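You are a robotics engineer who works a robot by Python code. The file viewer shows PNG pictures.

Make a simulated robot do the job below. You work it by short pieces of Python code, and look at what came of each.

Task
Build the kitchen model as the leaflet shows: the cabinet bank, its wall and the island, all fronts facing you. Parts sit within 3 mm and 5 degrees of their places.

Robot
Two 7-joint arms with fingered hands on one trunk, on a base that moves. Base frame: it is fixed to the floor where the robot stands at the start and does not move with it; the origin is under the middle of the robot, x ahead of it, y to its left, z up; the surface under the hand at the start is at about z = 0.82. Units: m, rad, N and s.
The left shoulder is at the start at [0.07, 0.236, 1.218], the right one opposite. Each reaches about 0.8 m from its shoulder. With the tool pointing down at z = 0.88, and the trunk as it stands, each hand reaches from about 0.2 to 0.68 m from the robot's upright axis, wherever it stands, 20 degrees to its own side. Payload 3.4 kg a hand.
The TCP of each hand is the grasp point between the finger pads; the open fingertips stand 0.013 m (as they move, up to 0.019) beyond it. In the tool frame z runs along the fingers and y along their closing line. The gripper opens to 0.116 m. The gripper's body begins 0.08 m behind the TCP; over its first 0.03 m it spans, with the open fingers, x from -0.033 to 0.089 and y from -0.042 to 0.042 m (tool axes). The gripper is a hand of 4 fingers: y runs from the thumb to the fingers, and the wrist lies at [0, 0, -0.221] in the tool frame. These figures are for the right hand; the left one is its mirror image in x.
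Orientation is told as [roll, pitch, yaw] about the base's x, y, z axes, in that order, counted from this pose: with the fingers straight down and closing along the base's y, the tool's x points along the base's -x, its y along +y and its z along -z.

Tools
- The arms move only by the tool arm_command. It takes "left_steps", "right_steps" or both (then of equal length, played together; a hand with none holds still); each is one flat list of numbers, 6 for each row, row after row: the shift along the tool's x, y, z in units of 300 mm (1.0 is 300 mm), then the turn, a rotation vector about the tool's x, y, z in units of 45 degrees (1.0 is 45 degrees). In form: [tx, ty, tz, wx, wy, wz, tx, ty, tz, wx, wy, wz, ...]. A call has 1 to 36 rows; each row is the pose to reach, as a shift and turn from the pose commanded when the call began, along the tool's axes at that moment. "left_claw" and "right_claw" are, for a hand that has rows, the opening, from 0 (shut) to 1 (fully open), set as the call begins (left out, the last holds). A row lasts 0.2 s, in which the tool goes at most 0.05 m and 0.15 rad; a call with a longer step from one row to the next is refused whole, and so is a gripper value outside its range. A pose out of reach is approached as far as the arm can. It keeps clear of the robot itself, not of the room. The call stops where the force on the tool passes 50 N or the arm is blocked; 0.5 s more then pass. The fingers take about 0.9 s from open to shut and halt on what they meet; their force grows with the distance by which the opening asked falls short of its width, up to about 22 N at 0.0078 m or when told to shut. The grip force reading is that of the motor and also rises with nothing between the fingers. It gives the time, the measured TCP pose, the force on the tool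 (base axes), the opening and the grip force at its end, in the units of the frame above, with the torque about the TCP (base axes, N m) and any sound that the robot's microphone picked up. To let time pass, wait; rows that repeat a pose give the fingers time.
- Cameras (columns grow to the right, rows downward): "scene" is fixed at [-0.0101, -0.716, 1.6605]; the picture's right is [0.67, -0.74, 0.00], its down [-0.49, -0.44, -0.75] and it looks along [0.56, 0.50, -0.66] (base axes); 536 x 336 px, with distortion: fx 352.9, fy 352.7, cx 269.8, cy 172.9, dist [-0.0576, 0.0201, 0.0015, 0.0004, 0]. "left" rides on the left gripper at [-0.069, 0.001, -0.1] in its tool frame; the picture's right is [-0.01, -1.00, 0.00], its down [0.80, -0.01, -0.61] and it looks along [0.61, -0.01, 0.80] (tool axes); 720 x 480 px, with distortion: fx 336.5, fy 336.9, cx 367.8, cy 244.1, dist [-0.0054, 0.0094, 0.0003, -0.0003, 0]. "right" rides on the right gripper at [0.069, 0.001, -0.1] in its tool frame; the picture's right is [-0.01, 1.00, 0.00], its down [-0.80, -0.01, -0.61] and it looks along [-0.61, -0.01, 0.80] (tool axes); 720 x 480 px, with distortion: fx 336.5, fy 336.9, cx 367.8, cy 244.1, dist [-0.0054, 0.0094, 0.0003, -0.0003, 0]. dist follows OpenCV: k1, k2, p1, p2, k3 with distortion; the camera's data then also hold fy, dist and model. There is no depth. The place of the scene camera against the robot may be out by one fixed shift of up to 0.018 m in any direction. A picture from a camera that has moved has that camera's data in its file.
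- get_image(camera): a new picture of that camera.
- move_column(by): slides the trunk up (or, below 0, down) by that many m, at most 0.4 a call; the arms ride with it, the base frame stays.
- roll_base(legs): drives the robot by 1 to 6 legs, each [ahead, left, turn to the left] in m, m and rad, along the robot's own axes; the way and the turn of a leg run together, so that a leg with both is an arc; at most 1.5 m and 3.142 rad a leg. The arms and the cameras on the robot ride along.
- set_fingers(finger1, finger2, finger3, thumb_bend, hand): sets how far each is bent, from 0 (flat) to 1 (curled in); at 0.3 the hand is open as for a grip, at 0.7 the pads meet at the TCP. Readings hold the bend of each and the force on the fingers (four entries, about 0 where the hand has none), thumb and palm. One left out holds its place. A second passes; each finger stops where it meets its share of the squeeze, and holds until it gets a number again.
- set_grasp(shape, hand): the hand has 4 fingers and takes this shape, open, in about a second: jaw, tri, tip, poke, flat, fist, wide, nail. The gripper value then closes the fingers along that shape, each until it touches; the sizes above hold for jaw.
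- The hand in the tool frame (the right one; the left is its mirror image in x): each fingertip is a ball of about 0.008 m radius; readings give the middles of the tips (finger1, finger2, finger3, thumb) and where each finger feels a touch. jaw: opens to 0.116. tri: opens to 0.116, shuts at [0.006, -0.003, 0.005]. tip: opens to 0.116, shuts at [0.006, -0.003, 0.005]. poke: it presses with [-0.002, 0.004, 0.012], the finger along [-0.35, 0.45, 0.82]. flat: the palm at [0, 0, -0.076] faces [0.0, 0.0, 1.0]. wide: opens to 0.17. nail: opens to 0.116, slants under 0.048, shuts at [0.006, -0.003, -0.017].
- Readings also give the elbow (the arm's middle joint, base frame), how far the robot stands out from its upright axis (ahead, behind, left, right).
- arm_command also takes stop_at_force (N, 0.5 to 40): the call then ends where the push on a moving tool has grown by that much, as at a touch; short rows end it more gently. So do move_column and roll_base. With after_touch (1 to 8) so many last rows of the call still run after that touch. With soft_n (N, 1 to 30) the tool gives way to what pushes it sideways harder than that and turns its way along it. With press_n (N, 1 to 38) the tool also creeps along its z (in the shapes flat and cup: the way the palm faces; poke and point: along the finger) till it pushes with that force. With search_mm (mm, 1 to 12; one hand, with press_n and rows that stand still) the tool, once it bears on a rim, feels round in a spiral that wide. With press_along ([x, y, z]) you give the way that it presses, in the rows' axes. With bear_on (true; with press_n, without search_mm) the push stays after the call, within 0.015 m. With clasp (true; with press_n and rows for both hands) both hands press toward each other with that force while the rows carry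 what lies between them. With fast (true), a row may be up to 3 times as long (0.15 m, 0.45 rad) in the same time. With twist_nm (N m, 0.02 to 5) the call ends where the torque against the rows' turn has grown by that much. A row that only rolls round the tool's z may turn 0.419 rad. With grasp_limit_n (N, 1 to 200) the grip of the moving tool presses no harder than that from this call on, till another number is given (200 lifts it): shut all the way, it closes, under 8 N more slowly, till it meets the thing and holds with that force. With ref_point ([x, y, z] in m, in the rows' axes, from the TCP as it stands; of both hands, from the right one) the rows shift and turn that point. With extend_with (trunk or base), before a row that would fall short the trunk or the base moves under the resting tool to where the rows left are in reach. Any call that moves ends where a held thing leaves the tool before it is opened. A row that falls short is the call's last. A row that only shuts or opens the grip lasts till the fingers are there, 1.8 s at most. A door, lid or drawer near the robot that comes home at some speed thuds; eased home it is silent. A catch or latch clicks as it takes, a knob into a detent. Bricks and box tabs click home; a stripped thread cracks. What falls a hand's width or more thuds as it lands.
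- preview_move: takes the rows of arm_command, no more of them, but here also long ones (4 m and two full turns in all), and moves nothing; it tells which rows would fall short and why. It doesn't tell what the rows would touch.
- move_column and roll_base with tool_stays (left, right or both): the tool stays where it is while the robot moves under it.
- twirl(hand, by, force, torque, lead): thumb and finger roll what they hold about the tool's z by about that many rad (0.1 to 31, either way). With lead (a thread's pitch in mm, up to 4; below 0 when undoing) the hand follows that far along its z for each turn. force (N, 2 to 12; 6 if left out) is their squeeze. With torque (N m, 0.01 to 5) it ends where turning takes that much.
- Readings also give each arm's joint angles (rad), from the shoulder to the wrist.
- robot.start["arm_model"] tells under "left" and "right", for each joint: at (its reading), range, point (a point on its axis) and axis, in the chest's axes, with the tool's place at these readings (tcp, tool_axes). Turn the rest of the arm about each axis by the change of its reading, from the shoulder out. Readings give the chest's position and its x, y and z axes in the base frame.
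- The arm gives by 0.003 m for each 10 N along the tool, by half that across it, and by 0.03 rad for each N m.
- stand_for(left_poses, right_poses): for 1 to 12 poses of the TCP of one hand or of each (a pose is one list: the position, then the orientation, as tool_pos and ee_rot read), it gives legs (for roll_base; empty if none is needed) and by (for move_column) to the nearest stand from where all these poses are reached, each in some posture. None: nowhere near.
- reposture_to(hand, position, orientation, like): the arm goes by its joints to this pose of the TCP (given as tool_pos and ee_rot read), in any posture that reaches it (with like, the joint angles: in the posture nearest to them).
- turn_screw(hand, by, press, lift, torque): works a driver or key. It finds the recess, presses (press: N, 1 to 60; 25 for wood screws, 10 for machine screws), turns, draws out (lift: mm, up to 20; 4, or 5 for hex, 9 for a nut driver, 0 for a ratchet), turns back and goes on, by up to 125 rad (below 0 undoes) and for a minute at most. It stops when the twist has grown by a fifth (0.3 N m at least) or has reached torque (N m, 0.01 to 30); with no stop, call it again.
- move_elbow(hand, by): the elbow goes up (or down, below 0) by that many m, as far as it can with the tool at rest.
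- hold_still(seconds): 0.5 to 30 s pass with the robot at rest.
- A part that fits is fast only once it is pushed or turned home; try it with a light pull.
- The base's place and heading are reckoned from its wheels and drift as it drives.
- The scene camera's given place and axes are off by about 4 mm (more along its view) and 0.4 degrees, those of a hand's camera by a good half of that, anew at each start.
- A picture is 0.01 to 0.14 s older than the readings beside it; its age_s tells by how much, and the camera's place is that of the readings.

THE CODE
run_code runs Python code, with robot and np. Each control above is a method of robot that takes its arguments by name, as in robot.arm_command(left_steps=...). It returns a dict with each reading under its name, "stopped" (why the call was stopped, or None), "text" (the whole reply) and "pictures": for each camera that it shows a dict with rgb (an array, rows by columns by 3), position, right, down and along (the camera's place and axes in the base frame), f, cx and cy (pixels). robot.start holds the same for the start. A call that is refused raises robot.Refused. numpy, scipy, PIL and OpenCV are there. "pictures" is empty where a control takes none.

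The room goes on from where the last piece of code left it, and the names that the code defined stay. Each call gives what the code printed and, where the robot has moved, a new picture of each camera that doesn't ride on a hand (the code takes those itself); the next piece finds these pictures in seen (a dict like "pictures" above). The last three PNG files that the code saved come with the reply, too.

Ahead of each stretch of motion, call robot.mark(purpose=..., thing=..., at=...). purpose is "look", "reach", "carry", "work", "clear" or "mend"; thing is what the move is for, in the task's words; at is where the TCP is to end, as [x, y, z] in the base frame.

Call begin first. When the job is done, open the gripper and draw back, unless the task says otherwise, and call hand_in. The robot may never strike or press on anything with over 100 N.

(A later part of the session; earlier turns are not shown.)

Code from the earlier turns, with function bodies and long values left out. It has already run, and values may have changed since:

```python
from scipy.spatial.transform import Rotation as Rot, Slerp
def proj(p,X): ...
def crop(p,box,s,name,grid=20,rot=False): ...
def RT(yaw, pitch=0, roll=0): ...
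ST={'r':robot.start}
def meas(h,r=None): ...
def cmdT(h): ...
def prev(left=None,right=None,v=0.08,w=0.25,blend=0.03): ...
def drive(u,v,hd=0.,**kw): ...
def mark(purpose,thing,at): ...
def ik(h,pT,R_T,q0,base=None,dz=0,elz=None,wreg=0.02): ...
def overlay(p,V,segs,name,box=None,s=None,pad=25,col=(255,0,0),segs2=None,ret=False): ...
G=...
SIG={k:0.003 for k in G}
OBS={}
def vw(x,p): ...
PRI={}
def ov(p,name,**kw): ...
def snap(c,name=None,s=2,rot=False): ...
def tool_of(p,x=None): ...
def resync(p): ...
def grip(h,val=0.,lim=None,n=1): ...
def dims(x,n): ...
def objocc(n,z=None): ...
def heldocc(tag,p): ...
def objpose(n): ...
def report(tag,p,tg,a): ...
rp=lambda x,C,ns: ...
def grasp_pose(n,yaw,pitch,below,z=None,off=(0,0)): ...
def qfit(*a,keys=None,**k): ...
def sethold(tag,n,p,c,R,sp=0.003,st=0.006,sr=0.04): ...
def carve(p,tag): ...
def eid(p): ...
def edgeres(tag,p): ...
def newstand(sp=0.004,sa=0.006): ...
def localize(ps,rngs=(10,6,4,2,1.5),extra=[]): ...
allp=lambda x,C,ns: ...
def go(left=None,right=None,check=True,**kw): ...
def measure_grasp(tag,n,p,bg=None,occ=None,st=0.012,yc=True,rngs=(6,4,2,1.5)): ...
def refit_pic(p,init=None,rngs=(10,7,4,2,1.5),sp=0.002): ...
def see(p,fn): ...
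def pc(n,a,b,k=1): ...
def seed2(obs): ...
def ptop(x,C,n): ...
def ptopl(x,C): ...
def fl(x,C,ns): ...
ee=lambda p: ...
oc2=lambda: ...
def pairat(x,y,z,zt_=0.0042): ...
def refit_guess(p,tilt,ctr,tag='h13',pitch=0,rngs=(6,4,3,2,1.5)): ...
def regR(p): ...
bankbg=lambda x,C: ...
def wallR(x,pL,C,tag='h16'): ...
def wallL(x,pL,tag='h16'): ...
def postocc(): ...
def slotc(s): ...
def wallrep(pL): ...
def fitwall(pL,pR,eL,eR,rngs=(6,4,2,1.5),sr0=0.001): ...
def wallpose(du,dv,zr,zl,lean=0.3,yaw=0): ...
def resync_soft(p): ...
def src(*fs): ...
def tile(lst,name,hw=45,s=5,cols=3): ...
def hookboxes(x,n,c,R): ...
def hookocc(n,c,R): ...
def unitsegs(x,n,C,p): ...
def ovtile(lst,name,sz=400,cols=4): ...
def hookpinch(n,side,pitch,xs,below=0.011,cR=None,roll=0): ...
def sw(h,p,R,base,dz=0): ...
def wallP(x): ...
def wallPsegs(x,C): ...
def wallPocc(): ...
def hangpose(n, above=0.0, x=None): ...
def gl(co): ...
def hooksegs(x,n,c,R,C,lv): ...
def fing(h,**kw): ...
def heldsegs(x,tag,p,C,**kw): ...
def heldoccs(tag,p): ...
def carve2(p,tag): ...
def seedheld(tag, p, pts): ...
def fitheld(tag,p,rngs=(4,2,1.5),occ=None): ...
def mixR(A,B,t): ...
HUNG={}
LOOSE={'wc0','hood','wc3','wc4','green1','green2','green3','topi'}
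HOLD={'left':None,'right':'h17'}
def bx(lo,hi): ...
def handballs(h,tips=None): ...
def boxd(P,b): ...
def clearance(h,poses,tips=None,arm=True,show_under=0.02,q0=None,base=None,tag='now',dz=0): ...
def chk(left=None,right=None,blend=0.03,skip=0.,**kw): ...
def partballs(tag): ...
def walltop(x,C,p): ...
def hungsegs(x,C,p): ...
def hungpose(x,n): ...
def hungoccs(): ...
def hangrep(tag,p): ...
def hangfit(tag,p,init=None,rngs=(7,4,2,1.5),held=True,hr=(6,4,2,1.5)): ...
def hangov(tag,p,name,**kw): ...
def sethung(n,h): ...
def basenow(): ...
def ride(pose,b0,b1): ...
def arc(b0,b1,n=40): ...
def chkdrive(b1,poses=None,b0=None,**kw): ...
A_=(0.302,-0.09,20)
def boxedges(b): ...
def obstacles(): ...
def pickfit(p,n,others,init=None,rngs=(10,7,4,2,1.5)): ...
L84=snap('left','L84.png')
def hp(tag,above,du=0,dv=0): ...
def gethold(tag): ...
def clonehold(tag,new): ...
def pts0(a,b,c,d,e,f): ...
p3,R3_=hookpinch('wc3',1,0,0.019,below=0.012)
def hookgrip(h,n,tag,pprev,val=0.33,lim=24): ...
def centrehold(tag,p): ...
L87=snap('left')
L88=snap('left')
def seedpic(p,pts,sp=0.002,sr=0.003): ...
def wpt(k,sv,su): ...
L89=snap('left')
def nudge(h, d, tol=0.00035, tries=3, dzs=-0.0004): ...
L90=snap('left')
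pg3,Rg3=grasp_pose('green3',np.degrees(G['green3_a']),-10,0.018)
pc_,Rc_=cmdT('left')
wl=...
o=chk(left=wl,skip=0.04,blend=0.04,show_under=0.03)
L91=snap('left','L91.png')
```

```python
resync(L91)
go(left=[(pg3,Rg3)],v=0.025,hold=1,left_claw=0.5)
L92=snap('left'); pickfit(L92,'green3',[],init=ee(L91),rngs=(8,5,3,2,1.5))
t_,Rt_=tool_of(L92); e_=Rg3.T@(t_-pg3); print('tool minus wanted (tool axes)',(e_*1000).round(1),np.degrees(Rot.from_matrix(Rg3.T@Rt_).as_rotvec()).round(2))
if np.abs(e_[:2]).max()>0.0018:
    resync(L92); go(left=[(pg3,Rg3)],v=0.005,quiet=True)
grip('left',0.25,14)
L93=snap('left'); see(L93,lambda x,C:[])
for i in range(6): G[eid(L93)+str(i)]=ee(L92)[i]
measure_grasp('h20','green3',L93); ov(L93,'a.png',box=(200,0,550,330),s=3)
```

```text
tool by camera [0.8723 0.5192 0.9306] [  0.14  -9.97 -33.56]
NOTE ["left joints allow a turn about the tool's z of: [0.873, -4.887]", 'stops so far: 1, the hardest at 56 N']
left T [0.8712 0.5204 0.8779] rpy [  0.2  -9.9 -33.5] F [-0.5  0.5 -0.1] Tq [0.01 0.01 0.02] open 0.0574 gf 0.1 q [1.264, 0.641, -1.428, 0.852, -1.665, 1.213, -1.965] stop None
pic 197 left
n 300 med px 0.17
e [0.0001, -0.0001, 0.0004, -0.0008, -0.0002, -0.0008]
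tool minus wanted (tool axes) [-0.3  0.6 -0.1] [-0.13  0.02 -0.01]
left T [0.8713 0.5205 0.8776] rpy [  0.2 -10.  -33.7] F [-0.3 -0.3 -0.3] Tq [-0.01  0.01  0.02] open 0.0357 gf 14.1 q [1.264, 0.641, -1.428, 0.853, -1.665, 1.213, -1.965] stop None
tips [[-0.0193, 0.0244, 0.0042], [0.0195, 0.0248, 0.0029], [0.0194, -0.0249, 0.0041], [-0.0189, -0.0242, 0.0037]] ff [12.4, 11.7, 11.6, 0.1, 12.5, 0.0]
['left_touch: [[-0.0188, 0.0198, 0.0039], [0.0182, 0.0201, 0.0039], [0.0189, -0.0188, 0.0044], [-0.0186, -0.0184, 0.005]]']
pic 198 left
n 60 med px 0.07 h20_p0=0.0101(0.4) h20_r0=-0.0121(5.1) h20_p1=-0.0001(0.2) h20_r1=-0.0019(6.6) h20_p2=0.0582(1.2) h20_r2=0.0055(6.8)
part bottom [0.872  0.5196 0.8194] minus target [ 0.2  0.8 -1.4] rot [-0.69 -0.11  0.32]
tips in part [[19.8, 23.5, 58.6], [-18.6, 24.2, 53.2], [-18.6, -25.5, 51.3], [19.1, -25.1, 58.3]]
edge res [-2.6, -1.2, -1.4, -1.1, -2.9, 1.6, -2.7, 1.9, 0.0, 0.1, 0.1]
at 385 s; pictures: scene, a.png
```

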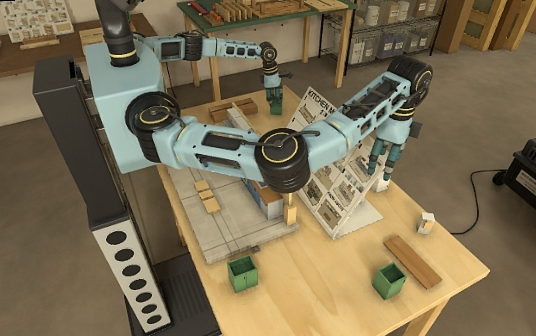

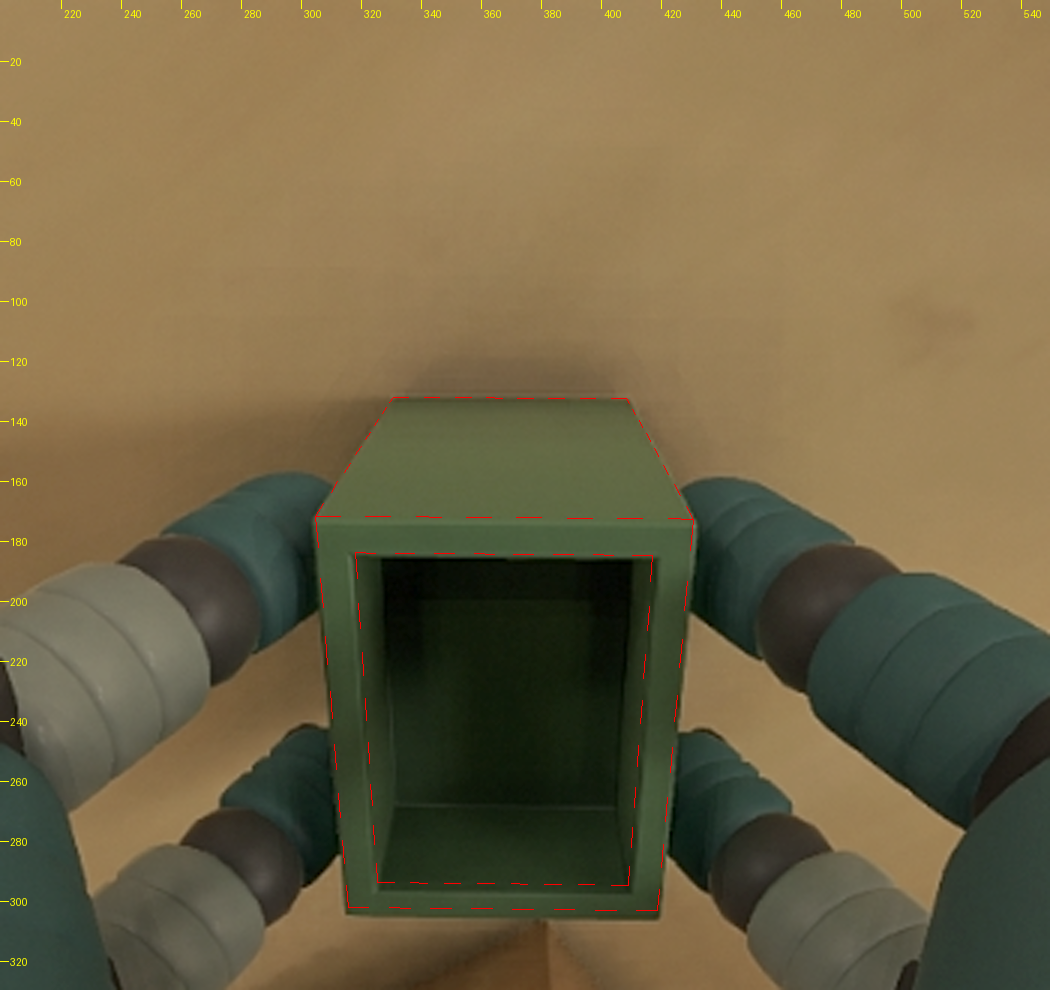

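```python
def fitbox(tag,p,rngs=(3,2,1.5),occ=None):
    for i in range(3): SIG[f'{tag}_r{i}']=0.02; PRI[f'{tag}_r{i}']=G[f'{tag}_r{i}']; SIG[f'{tag}_p{i}']=0.003
    carve(p,tag); see(p,lambda x,C:heldsegs(x,tag,p,C)); p['occ']=lambda:[heldocc(tag,p)]+(occ() if occ else [])
    qfit([p['id']],free=[tag+'_'],rngs=rngs,keys=[tag]); edgeres(tag,p)
d_,w_,h_=dims(G,'green3')
seedheld('h20',L93,[([d_/2,w_/2,h_],(304,174)),([d_/2,-w_/2,h_],(432,174.5)),([-d_/2,w_/2,h_],(315,304.5)),([-d_/2,-w_/2,h_],(420,306)),([d_/2,w_/2,0],(330,132)),([d_/2,-w_/2,0],(409,132.5))])
fitbox('h20',L93); report('h20',L93,objpose('green3')[0],G['green3_a'])
HOLD['left']='h20'; LOOSE.discard('green3'); resync(L93)
p_,Rq=cmdT('left'); tr=(np.array([0.55,0.56,1.15]),RT(0,-10))
wl=[(p_+[0,0,0.08],Rq),(np.array([0.75,0.54,1.08]),RT(-20,-10)),tr]
o=chk(left=wl,skip=0.03,blend=0.04,show_under=0.03); chkdrive(A_,{'left':tr})
mark('carry','green drawer unit',tr[0])
go(left=wl,v=0.045,w=0.14,blend=0.04)
mark('reach','narrow wall cabinet',p3)
drive(*A_); newstand(0.008,0.012)
R84=snap('right','R84.png'); L94=snap('left','L94.png')
```

```text
seed res [-0.  -0.3 -0.   0.1  0.4  0.4 -0.4 -0.1  0.2 -0.  -0.1 -0.1]
n 150 med px 0.11 h20_p0=0.0098(0.1) h20_r0=-0.0180(2.5) h20_p1=-0.0002(0.1) h20_r1=-0.0070(1.4) h20_p2=0.0574(0.4) h20_r2=0.0050(4.0)
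edge res [-1.1, -0.2, 0.2, 0.0, -1.6, 1.9, -1.2, 2.3, 0.0, -0.0, -0.0]
part bottom [0.872  0.5194 0.8203] minus target [ 0.3  0.6 -0.6] rot [-1.03 -0.4   0.29]
tool by camera [0.8718 0.5196 0.8785] [  0.15 -10.   -33.61]
left clearance mm {'table': (16.8, 'part', 0.0)}
left clearance mm {}
right clearance mm {'leaflet': (28.9, 'f1', 0.23)}
NOTE ["left joints allow a turn about the tool's z of: [1.92, -4.014]", 'stops so far: 1, the hardest at 56 N']
left T [0.5482 0.5614 1.15  ] rpy [  0.1 -10.   -0.1] F [-1.   0.1 -0.1] Tq [-0.01  0.02 -0.03] open 0.0357 gf 14.1 q [1.696, 1.792, -1.11, 2.368, -1.258, 1.847, -0.951] stop None
base (array([ 0.3037, -0.0829]), 0.35143569693003185) None
pic 199 right
pic 200 left
at 391 s; pictures: scene, R84.png, L94.png
```

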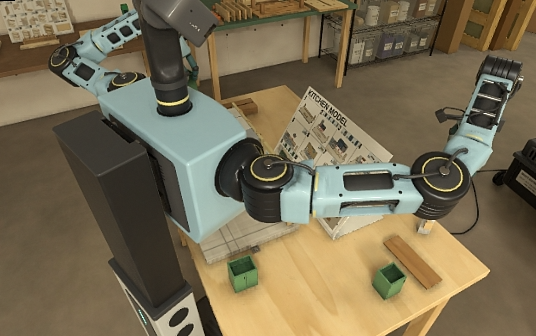

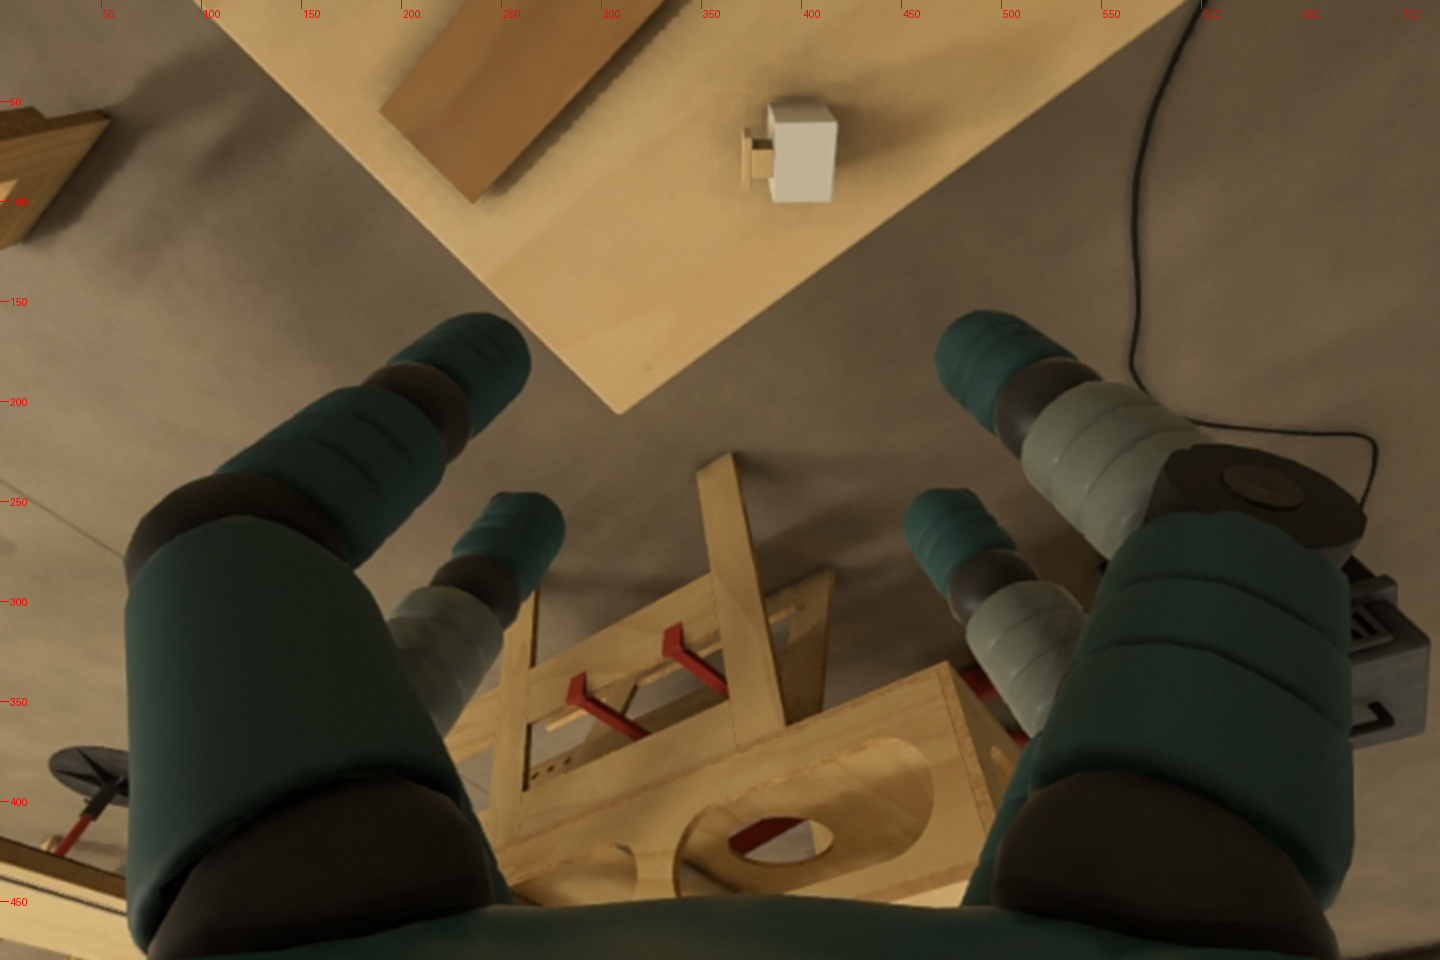

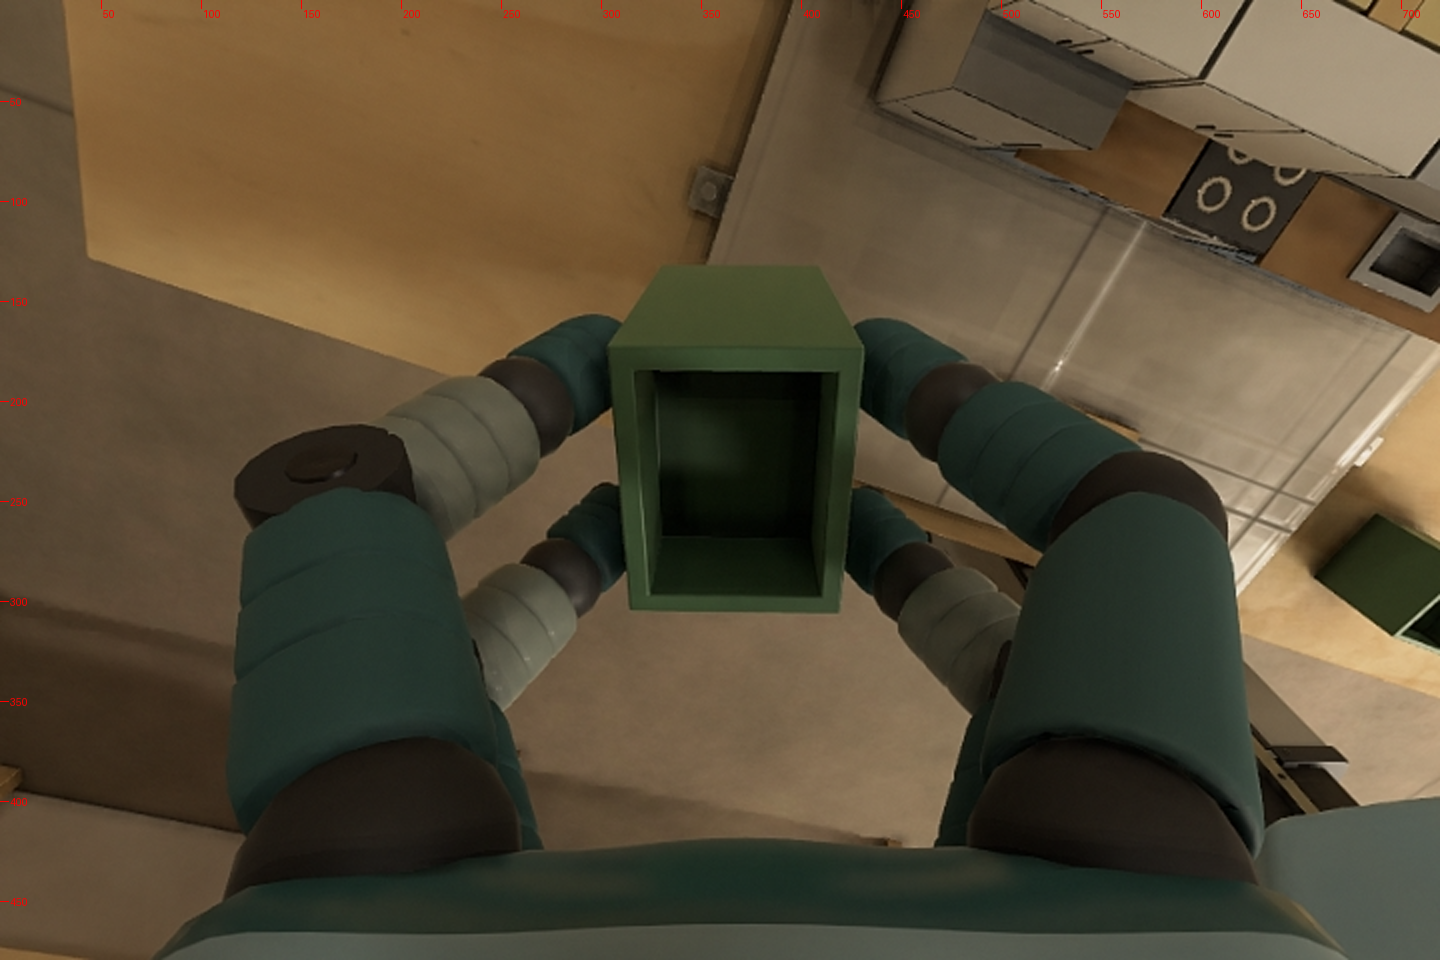

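```python
see(R84,lambda x,C:unitsegs(x,'wc3',C,R84)+fl(x,C,['topi'])); R84['occ']=lambda:[objocc('wc3')]
see(L94,lambda x,C:allp(x,C,['fridge'])+ptop(x,C,'tops')+ptopl(x,C)[:4]+rp(x,C,['green2'])); L94['occ']=lambda:oc2()+hungoccs()+[objocc('green2'),heldocc('h20',L94)]
def oc(n,a,b,k=1): 
    c,R=objpose(n); d,w,h=dims(G,n); return (c+R@[a*d/2,b*w/2,k*h])[None]
V=vw(G,R84); print([proj(V,oc('wc3',a,b)).round(1) for a in (1,-1) for b in (1,-1)],[proj(V,oc('topi',a,b)).round(1) for a in (1,-1) for b in (1,-1)])
seed2([(R84,oc('wc3',-1,1),(415.5,101)),(R84,oc('topi',-1,-1),(190,55)),(R84,oc('topi',1,-1),(236.5,101.5)),(L94,pc('fridge',-1,-1)[None],(546.5,75)),(L94,pc('fridge',-1,1)[None],(477,44.5))])
localize([L94,R84],rngs=(5,3,2,1.5))
ov(R84,'a.png',box=(150,0,480,150),s=3); ov(L94,'b.png',box=(420,0,720,330),s=3)
```

```text
[array([[375.5, 102.6]]), array([[375.7,  62.9]]), array([[404.3, 102.4]]), array([[406.5,  62.7]])] [array([[342.4, -22.6]]), array([[227.1, 102.3]]), array([[296.3, -91.6]]), array([[180.8,  56.8]])]
[ 0.0025 -0.001  -0.3653] [-1.1 -0.6  0.1  2.1 -0.5  0.7  0.5  0.7 -2.5 -0.9]
n 438 med px 0.24
stand 11 tool shift mm [-4.2 -8.3  0. ] dheading deg 0.41
at 391 s; pictures: a.png, b.png
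```

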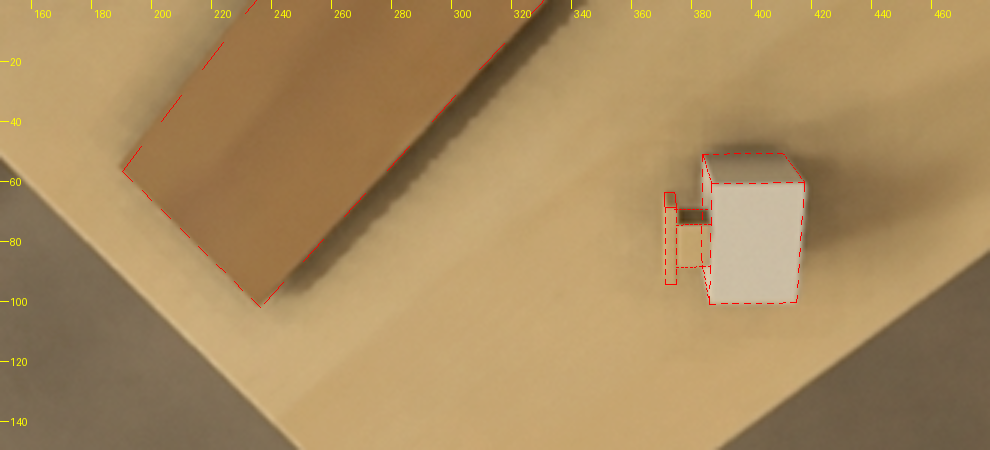

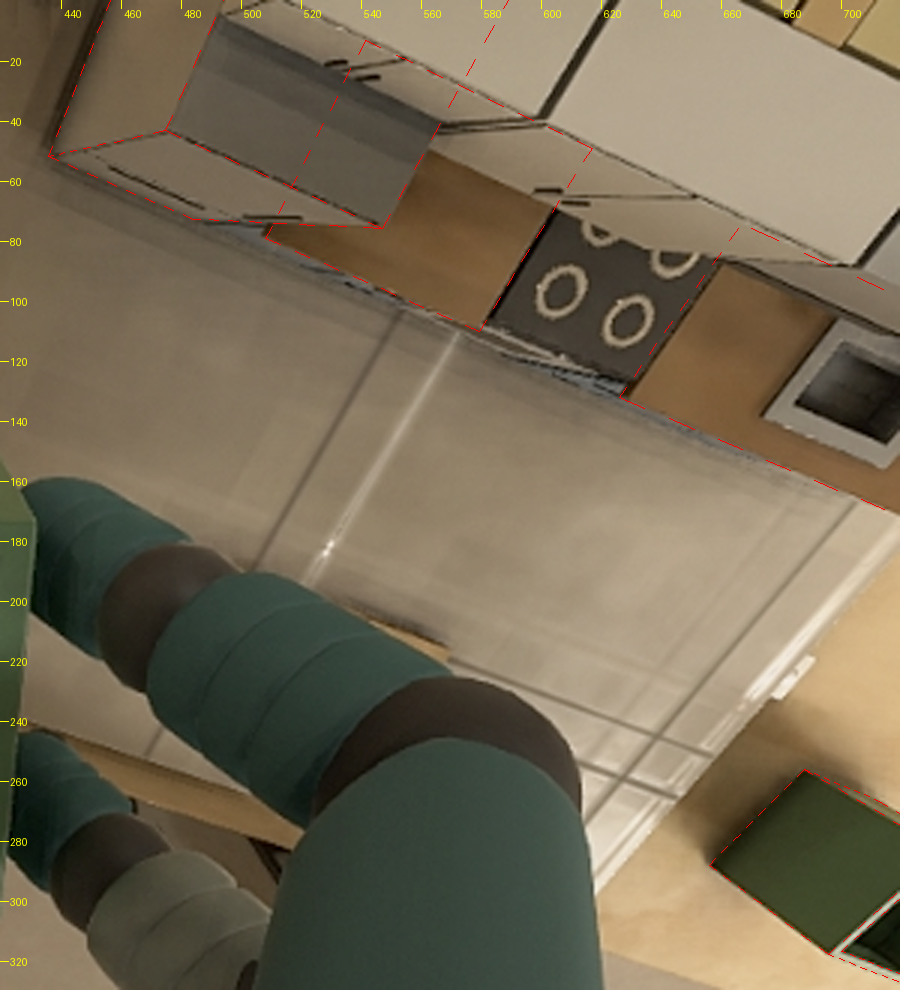

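```python
resync(R84)
p3,R3_=hookpinch('wc3',1,0,0.019,below=0.012)
chk(right=[(p3+[0,0,0.04],R3_),(p3,R3_)],show_under=0.04)
go(right=[(p3+[-0.003,0,0.10],R3_),(p3+[0,0,0.04],R3_)],v=0.04,hold=1,right_claw=0.55)
R85=snap('right')
see(R85,lambda x,C:unitsegs(x,'wc3',C,R85)); R85['occ']=lambda:[objocc('wc3')]+hookocc('wc3',*objpose('wc3'))[1:]
refit_pic(R85,init=ee(R84)); qfit([R84['id'],R85['id']],free=['wc3_',eid(R84),eid(R85)],rngs=(3,2,1.5),keys=['wc3'])
ov(R85,'a.png',box=(250,0,500,250),s=4)
```

```text
tool by camera [ 0.9434 -0.2982  1.1225] [ -0.09   0.13 -37.85]
right clearance mm {'wc3': (12.7, 'f1', 0.98), 'wc3hook': (13.2, 'f4', 0.95), 'table': (39.4, 'f3', 1.0)}
!! off by right 0.0052
NOTE ["right joints allow a turn about the tool's z of: [3.491, -2.443]", 'stops so far: 1, the hardest at 56 N']
right T [ 0.9765 -0.2895  0.9107] rpy [  0.1   0.1 -37.3] F [-0.2 -0.2 -1.3] Tq [ 0.02 -0.02  0.  ] open 0.063 gf 0.0 q [1.274, 0.841, -1.353, 0.951, 1.415, -1.45, -0.482] stop None
pic 201 right
n 247 med px 0.31
e [0.0001, -0.0014, -0.0004, 0.0001, 0.0001, 0.0009]
n 325 med px 0.22 wc3_u=0.9638(0.3) wc3_v=-0.2701(0.3) wc3_a=-127.74deg(0.22) wc3_w=0.0346(0.3) wc3_d=0.0283(0.1) wc3_h=0.0569(0.6)
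at 393 s; pictures: scene, a.png
```

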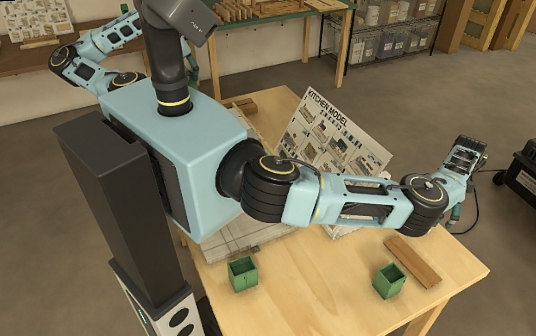

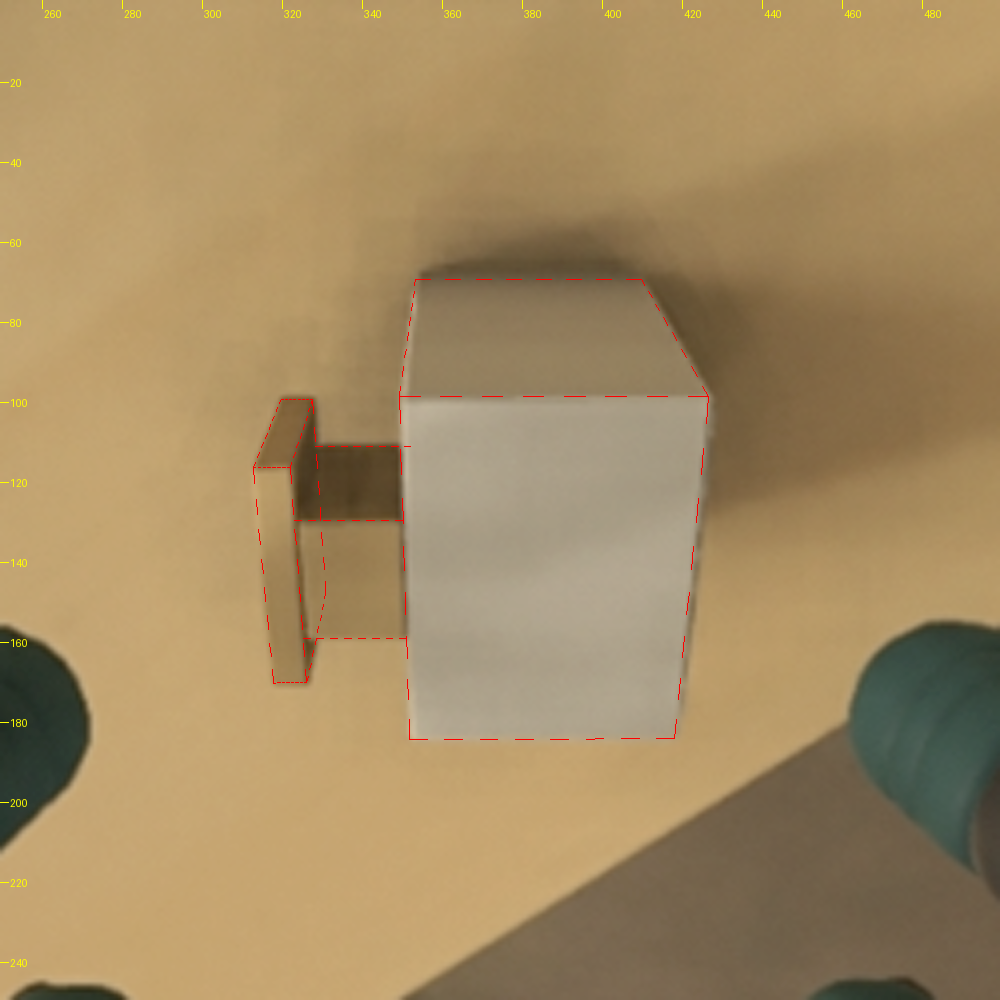

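```python
G['wc3_h']=0.0612; G['wc3_d']=0.0279; G['wc3_w']=0.034
qfit([R85['id']],free=['wc3_u','wc3_v','wc3_a','wc3_w',eid(R85)],rngs=(5,3,2,1.5),keys=['wc3']); print(np.round(ee(R85),4))
resync(R85)
p3,R3_=hookpinch('wc3',1,0,0.019,below=0.012)
go(right=[(p3,R3_)],v=0.02,hold=1,right_claw=0.5)
R86=snap('right'); see(R86,lambda x,C:unitsegs(x,'wc3',C,R86)); R86['occ']=R85['occ']; refit_pic(R86,init=ee(R85),rngs=(8,5,3,2,1.5))
t_,Rt_=tool_of(R86); e_=R3_.T@(t_-p3); print('tool minus wanted (tool axes)',(e_*1000).round(1))
ov(R86,'b.png',box=(200,0,550,330),s=3)
```

```text
n 144 med px 0.17 wc3_u=0.9641(2.0) wc3_v=-0.2716(2.0) wc3_a=-128.03deg(0.28) wc3_w=0.0345(0.3)
[ 0.      0.0003 -0.0004  0.0003  0.0001  0.    ]
tool by camera [ 0.9746 -0.2913  0.9127] [  0.05  -0.01 -37.43]
NOTE ["right joints allow a turn about the tool's z of: [3.491, -2.443]", 'stops so far: 1, the hardest at 56 N']
right T [ 0.9767 -0.2869  0.872 ] rpy [  0.2   0.1 -37.9] F [ 0.  -0.3  0.1] Tq [ 0.    0.02 -0.01] open 0.0566 gf 0.1 q [1.211, 0.789, -1.351, 0.869, 1.405, -1.377, -0.503] stop None
pic 202 right
n 295 med px 0.29
e [-0.0012, -0.0003, 0.0005, 0.0011, 0.0003, -0.0006]
tool minus wanted (tool axes) [-0.5  0.  -0.1]
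at 394 s; pictures: scene, b.png
```

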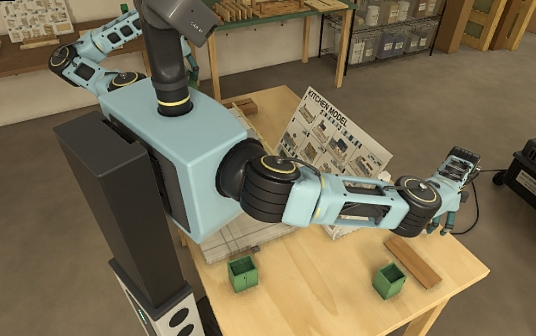

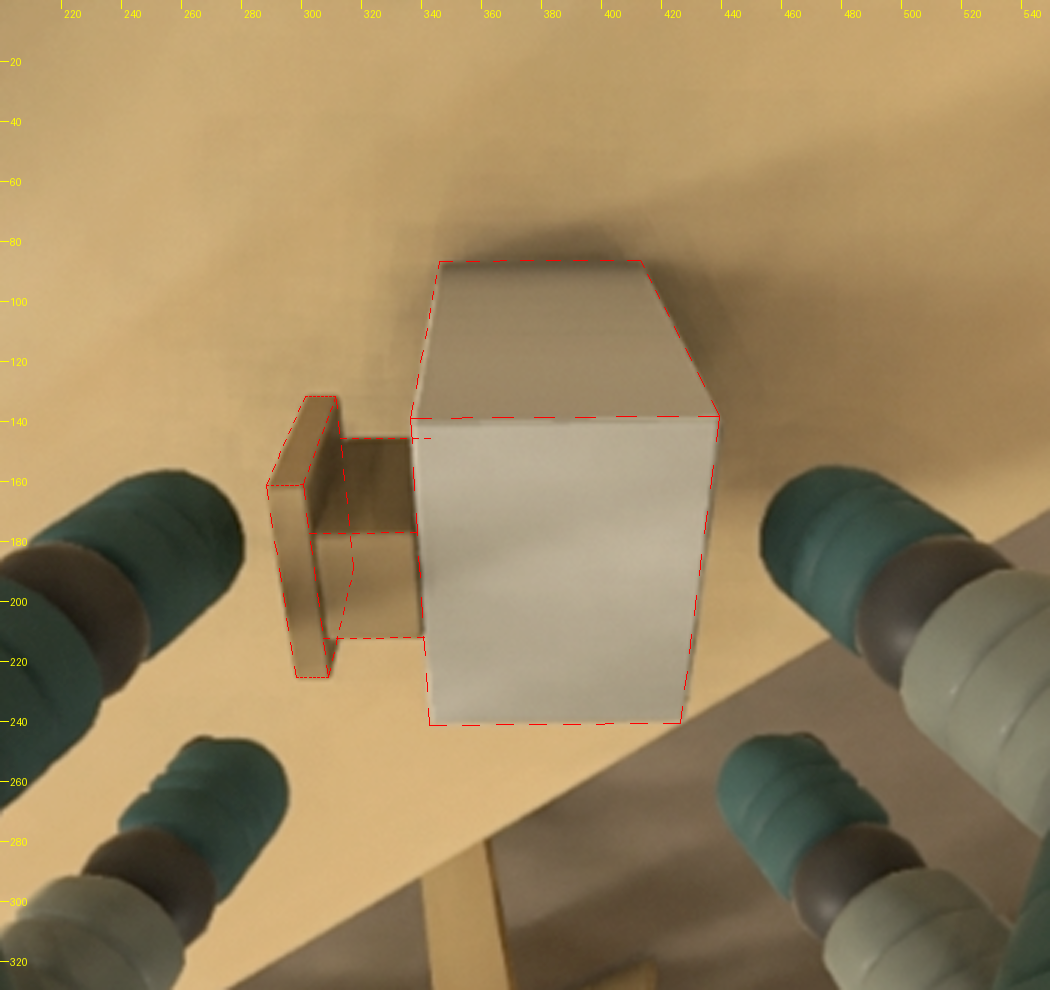

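```python
def hookgrip(h,n,tag,pprev,val=0.32,lim=24):
    grip(h,val,lim); b=ST['r'][h+'_bend']
    fing(h,finger1=b[0]+0.025,thumb_bend=b[3]+0.02,finger2=0.5,finger3=0.5)
    p=snap(h); see(p,lambda x,C:[])
    for i in range(6): G[eid(p)+str(i)]=ee(pprev)[i]
    sethold(tag,n,p,*objpose(n)); centrehold(tag,p); fitheld(tag,p,rngs=(6,4,2,1.5)); report(tag,p,objpose(n)[0],G[n+'_a'])
    HOLD[h]=tag; LOOSE.discard(n); ov(p,'a.png',box=(200,0,550,330),s=3); return p
R87=hookgrip('right','wc3','h21',R86)
resync(R87); p_,Rq=cmdT('right'); pT,RTg=hp('h21',0.044); print(pT)
wr=[(p_+[-0.005,0,0.07],Rq),(np.array([0.86,-0.30,1.07]),mixR(Rq,RTg,0.2)),(np.array([0.68,-0.2,1.13]),mixR(Rq,RTg,0.55)),(pT+[0,-0.03,0.035],RTg),(pT,RTg)]
o=chk(right=wr,blend=0.05,skip=0.03,show_under=0.04); prev(right=wr,blend=0.05); print(ik('right',pT,RTg,np.array(ST['r']['right_joint angles'])), meas('left')[0])
```

```text
right T [ 0.9768 -0.2869  0.872 ] rpy [  0.2   0.1 -37.9] F [ 0.1  0.8 -0.6] Tq [-0.01 -0.   -0.01] open 0.0377 gf 1.3 q [1.211, 0.789, -1.351, 0.869, 1.405, -1.377, -0.503] stop None
tips [[0.0184, 0.0263, 0.0047], [-0.0192, 0.0208, 0.0026], [-0.0181, -0.0209, 0.0028], [0.0188, -0.0286, 0.0052]] ff [2.8, 0.0, 0.1, 0.0, 2.9, 0.1]
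['left_touch: [[-0.0191, 0.0201, 0.0046], [0.0189, 0.0193, 0.0041], [0.0191, -0.0204, 0.0042], [-0.019, -0.0183, 0.0036]]', 'right_touch: [[0.0187, 0.0184, 0.0054], -, -, [0.0194, -0.0228, 0.005]]']
right T [ 0.9761 -0.2868  0.8738] rpy [  0.2   0.1 -37.9] F [ 0.6 -0.1  3.1] Tq [ 0.03  0.01 -0.03] open 0.038 gf 8.2 q [1.211, 0.789, -1.349, 0.871, 1.405, -1.377, -0.503] stop None
bend [0.57, 0.5, 0.5, 0.57] tips [[0.0187, 0.0265, 0.0057], [-0.0186, 0.0366, 0.0039], [-0.0187, -0.0372, 0.0057], [0.0177, -0.0257, 0.005]] ff [8.2, 0.1, 0.0, 0.0, 8.4, 0.1]
pic 203 right
n 167 med px 0.26 h21_p0=0.0183(0.1) h21_r0=0.0268(2.1) h21_p1=0.0079(0.2) h21_r1=-0.0037(4.4) h21_p2=0.0533(0.2) h21_r2=0.0386(4.4)
edge res [-1.0, 0.4, -1.4, -2.7, -0.4, -0.2, -0.3, -0.1, -0.2, 1.9, 0.1, 0.1, -1.1, -0.7, -0.7, 0.3, 2.5, None, -1.6]
tips in part [[-18.3, 1.6, 47.7], [-27.0, 39.2, 48.6], [46.8, 36.5, 46.3], [33.9, 0.6, 48.0]]
part bottom [ 0.9645 -0.271   0.8213] minus target [0.4 0.6 0.5] rot [ 1.53 -0.24  2.21]
tool by camera [ 0.9739 -0.2886  0.8746] [  0.2    0.02 -37.97]
[0.6002 0.1176 1.0894]
right clearance mm {'wall': (7.7, 'part', 1.0), 'hood': (8.9, 'part', 1.0), 'hoodhook': (23.1, 'part', 1.0), 'table': (23.9, 'part', 0.0), 'leaflet': (38.3, 'palm', 0.13)}
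12 rows: every row is in reach
right fingertips at the last pose, as now bent (base frame): [[0.575, -0.112, 1.083], [0.581, -0.073, 1.083], [0.649, -0.102, 1.082], [0.624, -0.131, 1.083]]
(array([ 1.593, -0.02 , -1.339,  1.612,  1.617, -1.824, -1.121]), 0.0, 0.0, array([ 0.691, -0.159,  1.241])) [0.4662 0.3587 1.1483]
at 396 s; pictures: scene, a.png
```

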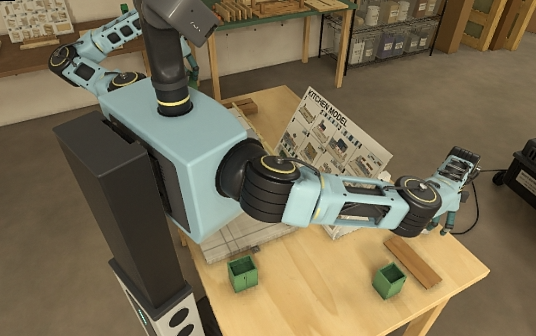

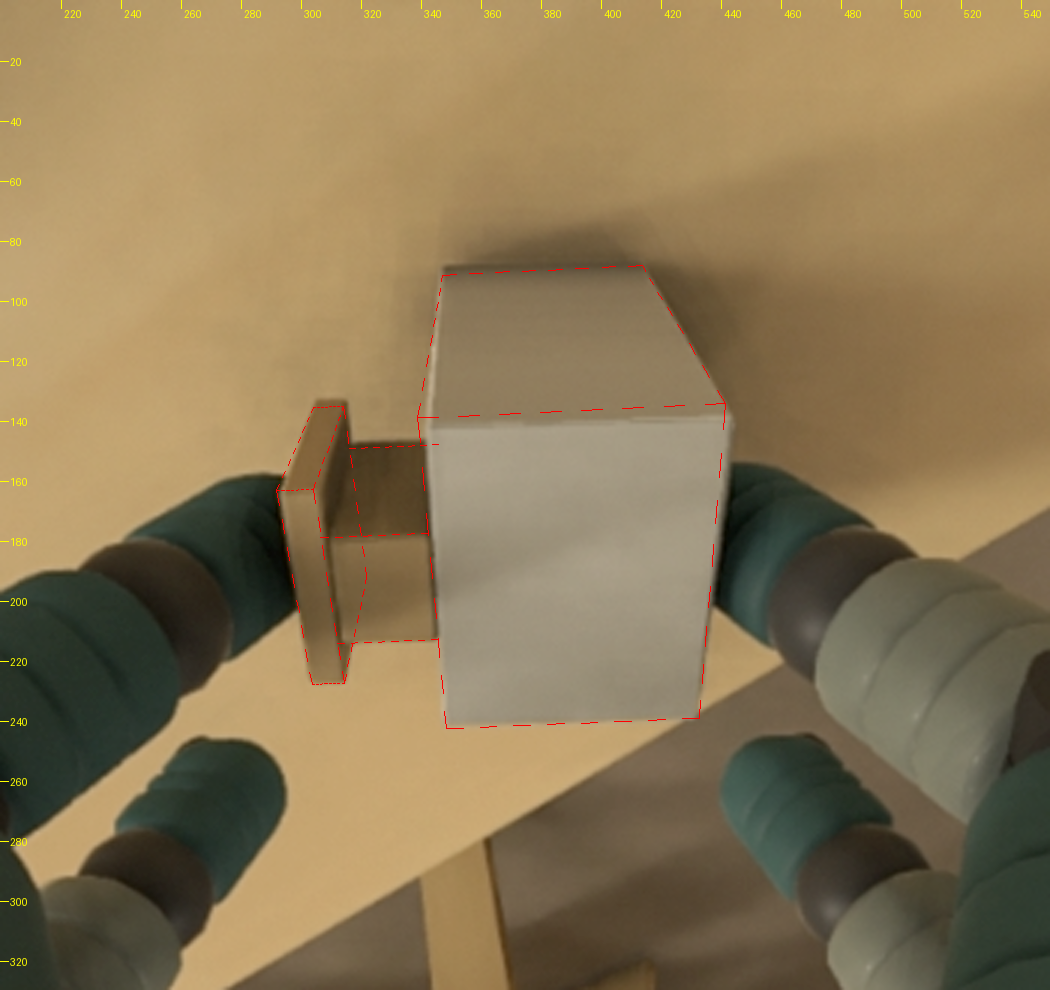

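```python
d_,w_,h_=dims(G,'wc3'); G['wc3_w']=0.0337; d_,w_,h_=dims(G,'wc3'); xb=d_/2+G['hk_nd']+G['hk_pt']
seedheld('h21',R87,pts0((342,143),(444,140),(293,163),(305,133.5),(304,227.5),(433.5,238.5))+[([d_/2,-w_/2,0],(347,89.5))])
fitheld('h21',R87,rngs=(2,1.5))
pT,RTg=hp('h21',0.044)
wr=[(p_+[-0.005,0,0.07],Rq),(np.array([0.86,-0.30,1.07]),mixR(Rq,RTg,0.2)),(np.array([0.68,-0.2,1.13]),mixR(Rq,RTg,0.55)),(pT+[0,-0.03,0.035],RTg),(pT,RTg)]
mark('carry','narrow wall cabinet',hp('h21',-0.025)[0])
go(right=wr,v=0.042,w=0.13,blend=0.05,hold=1)
R88=snap('right','R88.png'); hangfit('h21',R88,init=[0]*6,hr=(6,4,2,1.5)); hangov('h21',R88,'a.png',box=(240,0,600,380),s=3)
```

```text
seed res [-0.1 -1.   0.2 -0.7  0.8  1.  -0.2  0.5  0.   0.3 -1.2  0.5  0.4 -0.5]
n 284 med px 0.26 h21_p0=0.0188(0.1) h21_r0=0.0161(1.2) h21_p1=0.0079(0.1) h21_r1=-0.0082(1.9) h21_p2=0.0526(0.1) h21_r2=0.0137(2.5)
edge res [-0.1, 0.5, -0.1, -0.1, 0.1, 0.0, 0.1, 0.1, -0.1, 1.0, 0.5, -0.1, -0.6, -0.3, -0.2, 0.3, 1.1, None, -0.9]
tips in part [[-18.1, 1.1, 47.1], [-27.7, 38.5, 48.4], [46.1, 37.7, 45.8], [34.1, 1.4, 47.2]]
NOTE ["right joints allow a turn about the tool's z of: [4.712, -1.745]", 'stops so far: 1, the hardest at 56 N']
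right T [0.6017 0.1201 1.0876] rpy [ 0.3  1.  89.2] F [ 0.4 -0.7  0.7] Tq [ 0.04  0.01 -0.02] open 0.0379 gf 7.7 q [1.707, 0.009, -1.431, 1.611, 1.723, -1.717, -1.164] stop None
pic 204 right
n 204 med px 0.26 h21_p0=0.0185(0.1) h21_r0=0.0104(1.4) h21_p1=0.0067(0.1) h21_r1=-0.0410(2.6) h21_p2=0.0534(0.2) h21_r2=0.0231(2.7)
edge res [-0.6, 0.0, -1.0, -0.2, 0.2, -0.2, -0.2, 0.8, 0.6, 0.5, 0.6, 0.6, -0.2, -0.9, 0.1, 1.4, 0.6, None, -1.0]
tips in part [[-17.6, 0.7, 48.5], [-26.8, 38.3, 50.3], [46.8, 36.7, 45.3], [34.7, 0.6, 48.1]]
n 597 med px 0.13 wP_u=0.6119(0.9) wP_l=-0.0075(4.6)
e [-0.0012  0.0013  0.001   0.0016 -0.0035  0.0028]
neck underside rel notch mouth mm [ 3.   3.4 43.1] rot [-0.29 -1.77  0.74] wall lean -0.43
at 402 s; pictures: scene, R88.png, a.png
```

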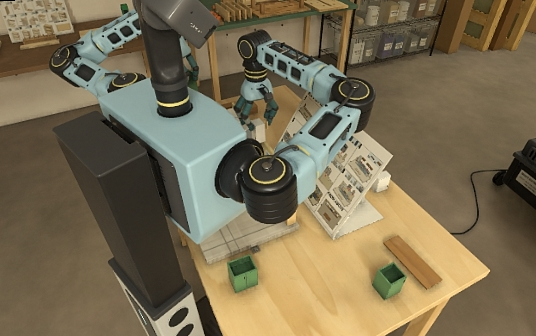

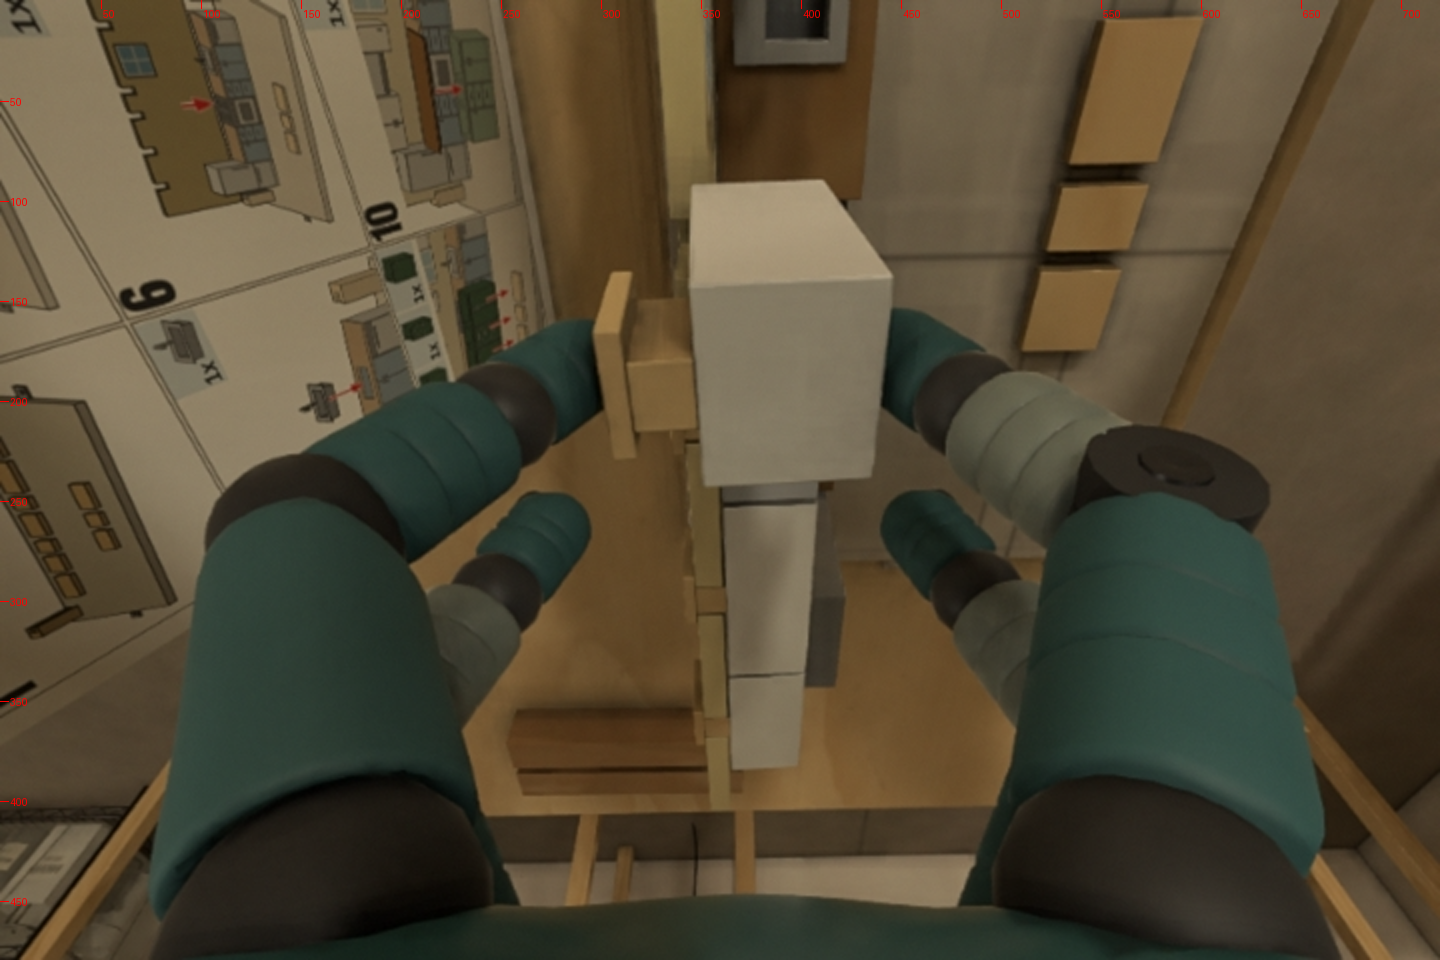

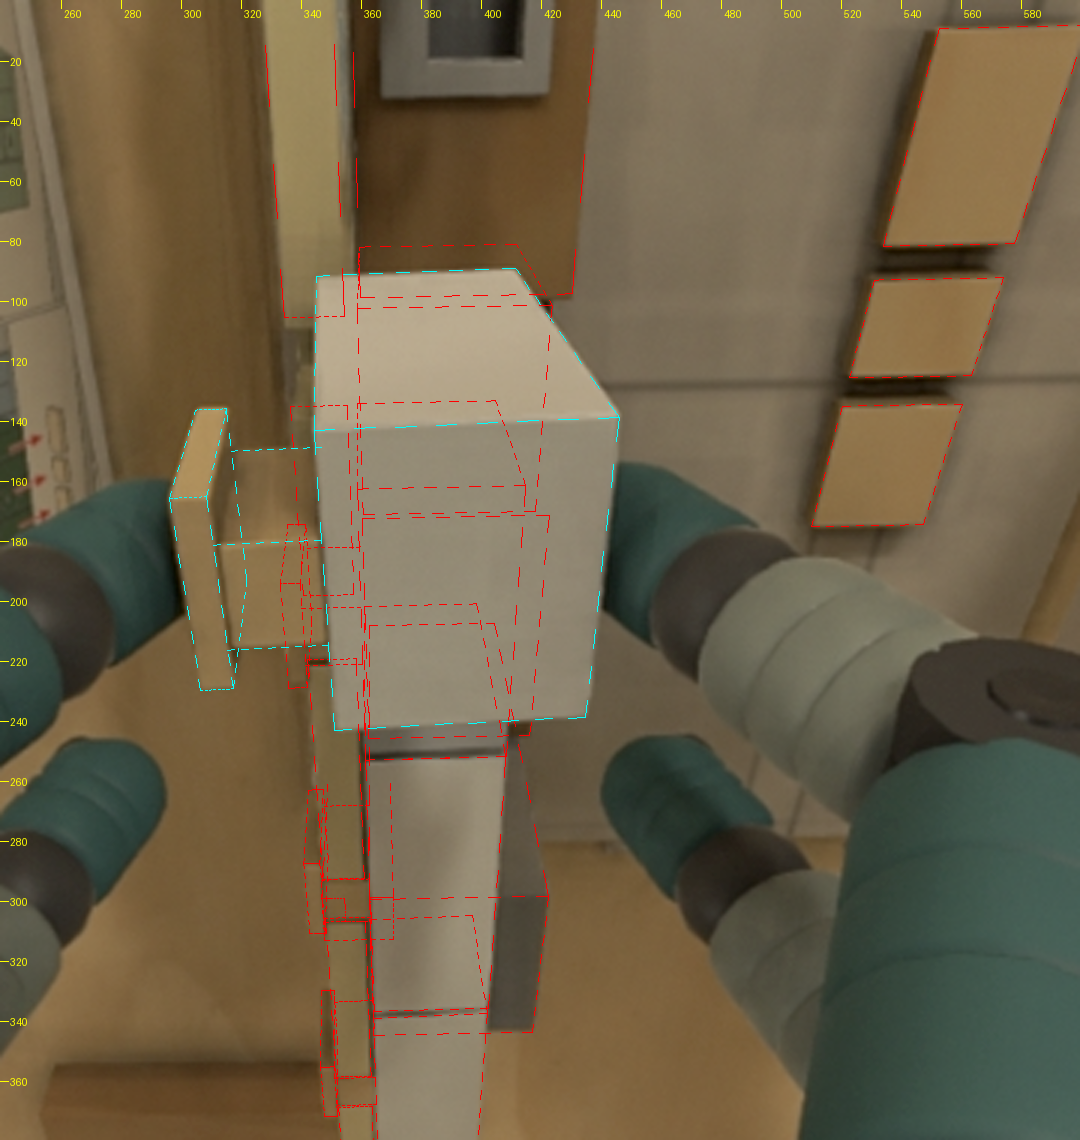

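```python
G['wall_n3']=-0.0373
pp=[L87,L88,L89,L90,R88]
for p_ in pp[:4]:
    OBS[p_['id']]=(p_,(lambda p:lambda x,C:bankbg(x,C)+walltop(x,C,p))(p_))
    p_['occ']=(lambda p:lambda:heldoccs('h19',p)+oc2()+[wallPocc()]+[o_ for k_,o_ in enumerate(hungoccs()) if k_<6])(p_)
for k in range(5): SIG[f'wall_n{k}']=0.001
SIG['wall_nw']=0.0004
qfit([p_['id'] for p_ in pp],free=['wall_n0','wall_n1','wall_n2','wall_n3','wall_nw','wP_v','wP_z','wP_l']+[eid(p_) for p_ in pp]+[n+'H_' for n in HUNG],rngs=(3,2,1.5),keys=['wall','wP'])
hangrep('h21',R88); hangov('h21',R88,'a.png',box=(300,60,460,380),s=4)
V=vw(G,L89); overlay(L89,V,OBS[L89['id']][1](G,V['position']),'b.png',box=(300,0,470,380),s=3)
```

```text
n 2343 med px 0.16 wall_nw=0.0135(0.2) wall_n0=0.1480(0.4) wall_n1=0.0776(0.4) wall_n2=0.0090(0.4) wall_n3=-0.0369(0.4) wP_v=0.1378(0.4) wP_z=0.8385(0.3) wP_l=-0.0067(0.4)
neck underside rel notch mouth mm [ 2.8  1.2 43.9] rot [-0.39 -1.84  0.76] wall lean -0.38
at 402 s; pictures: a.png, b.png
```

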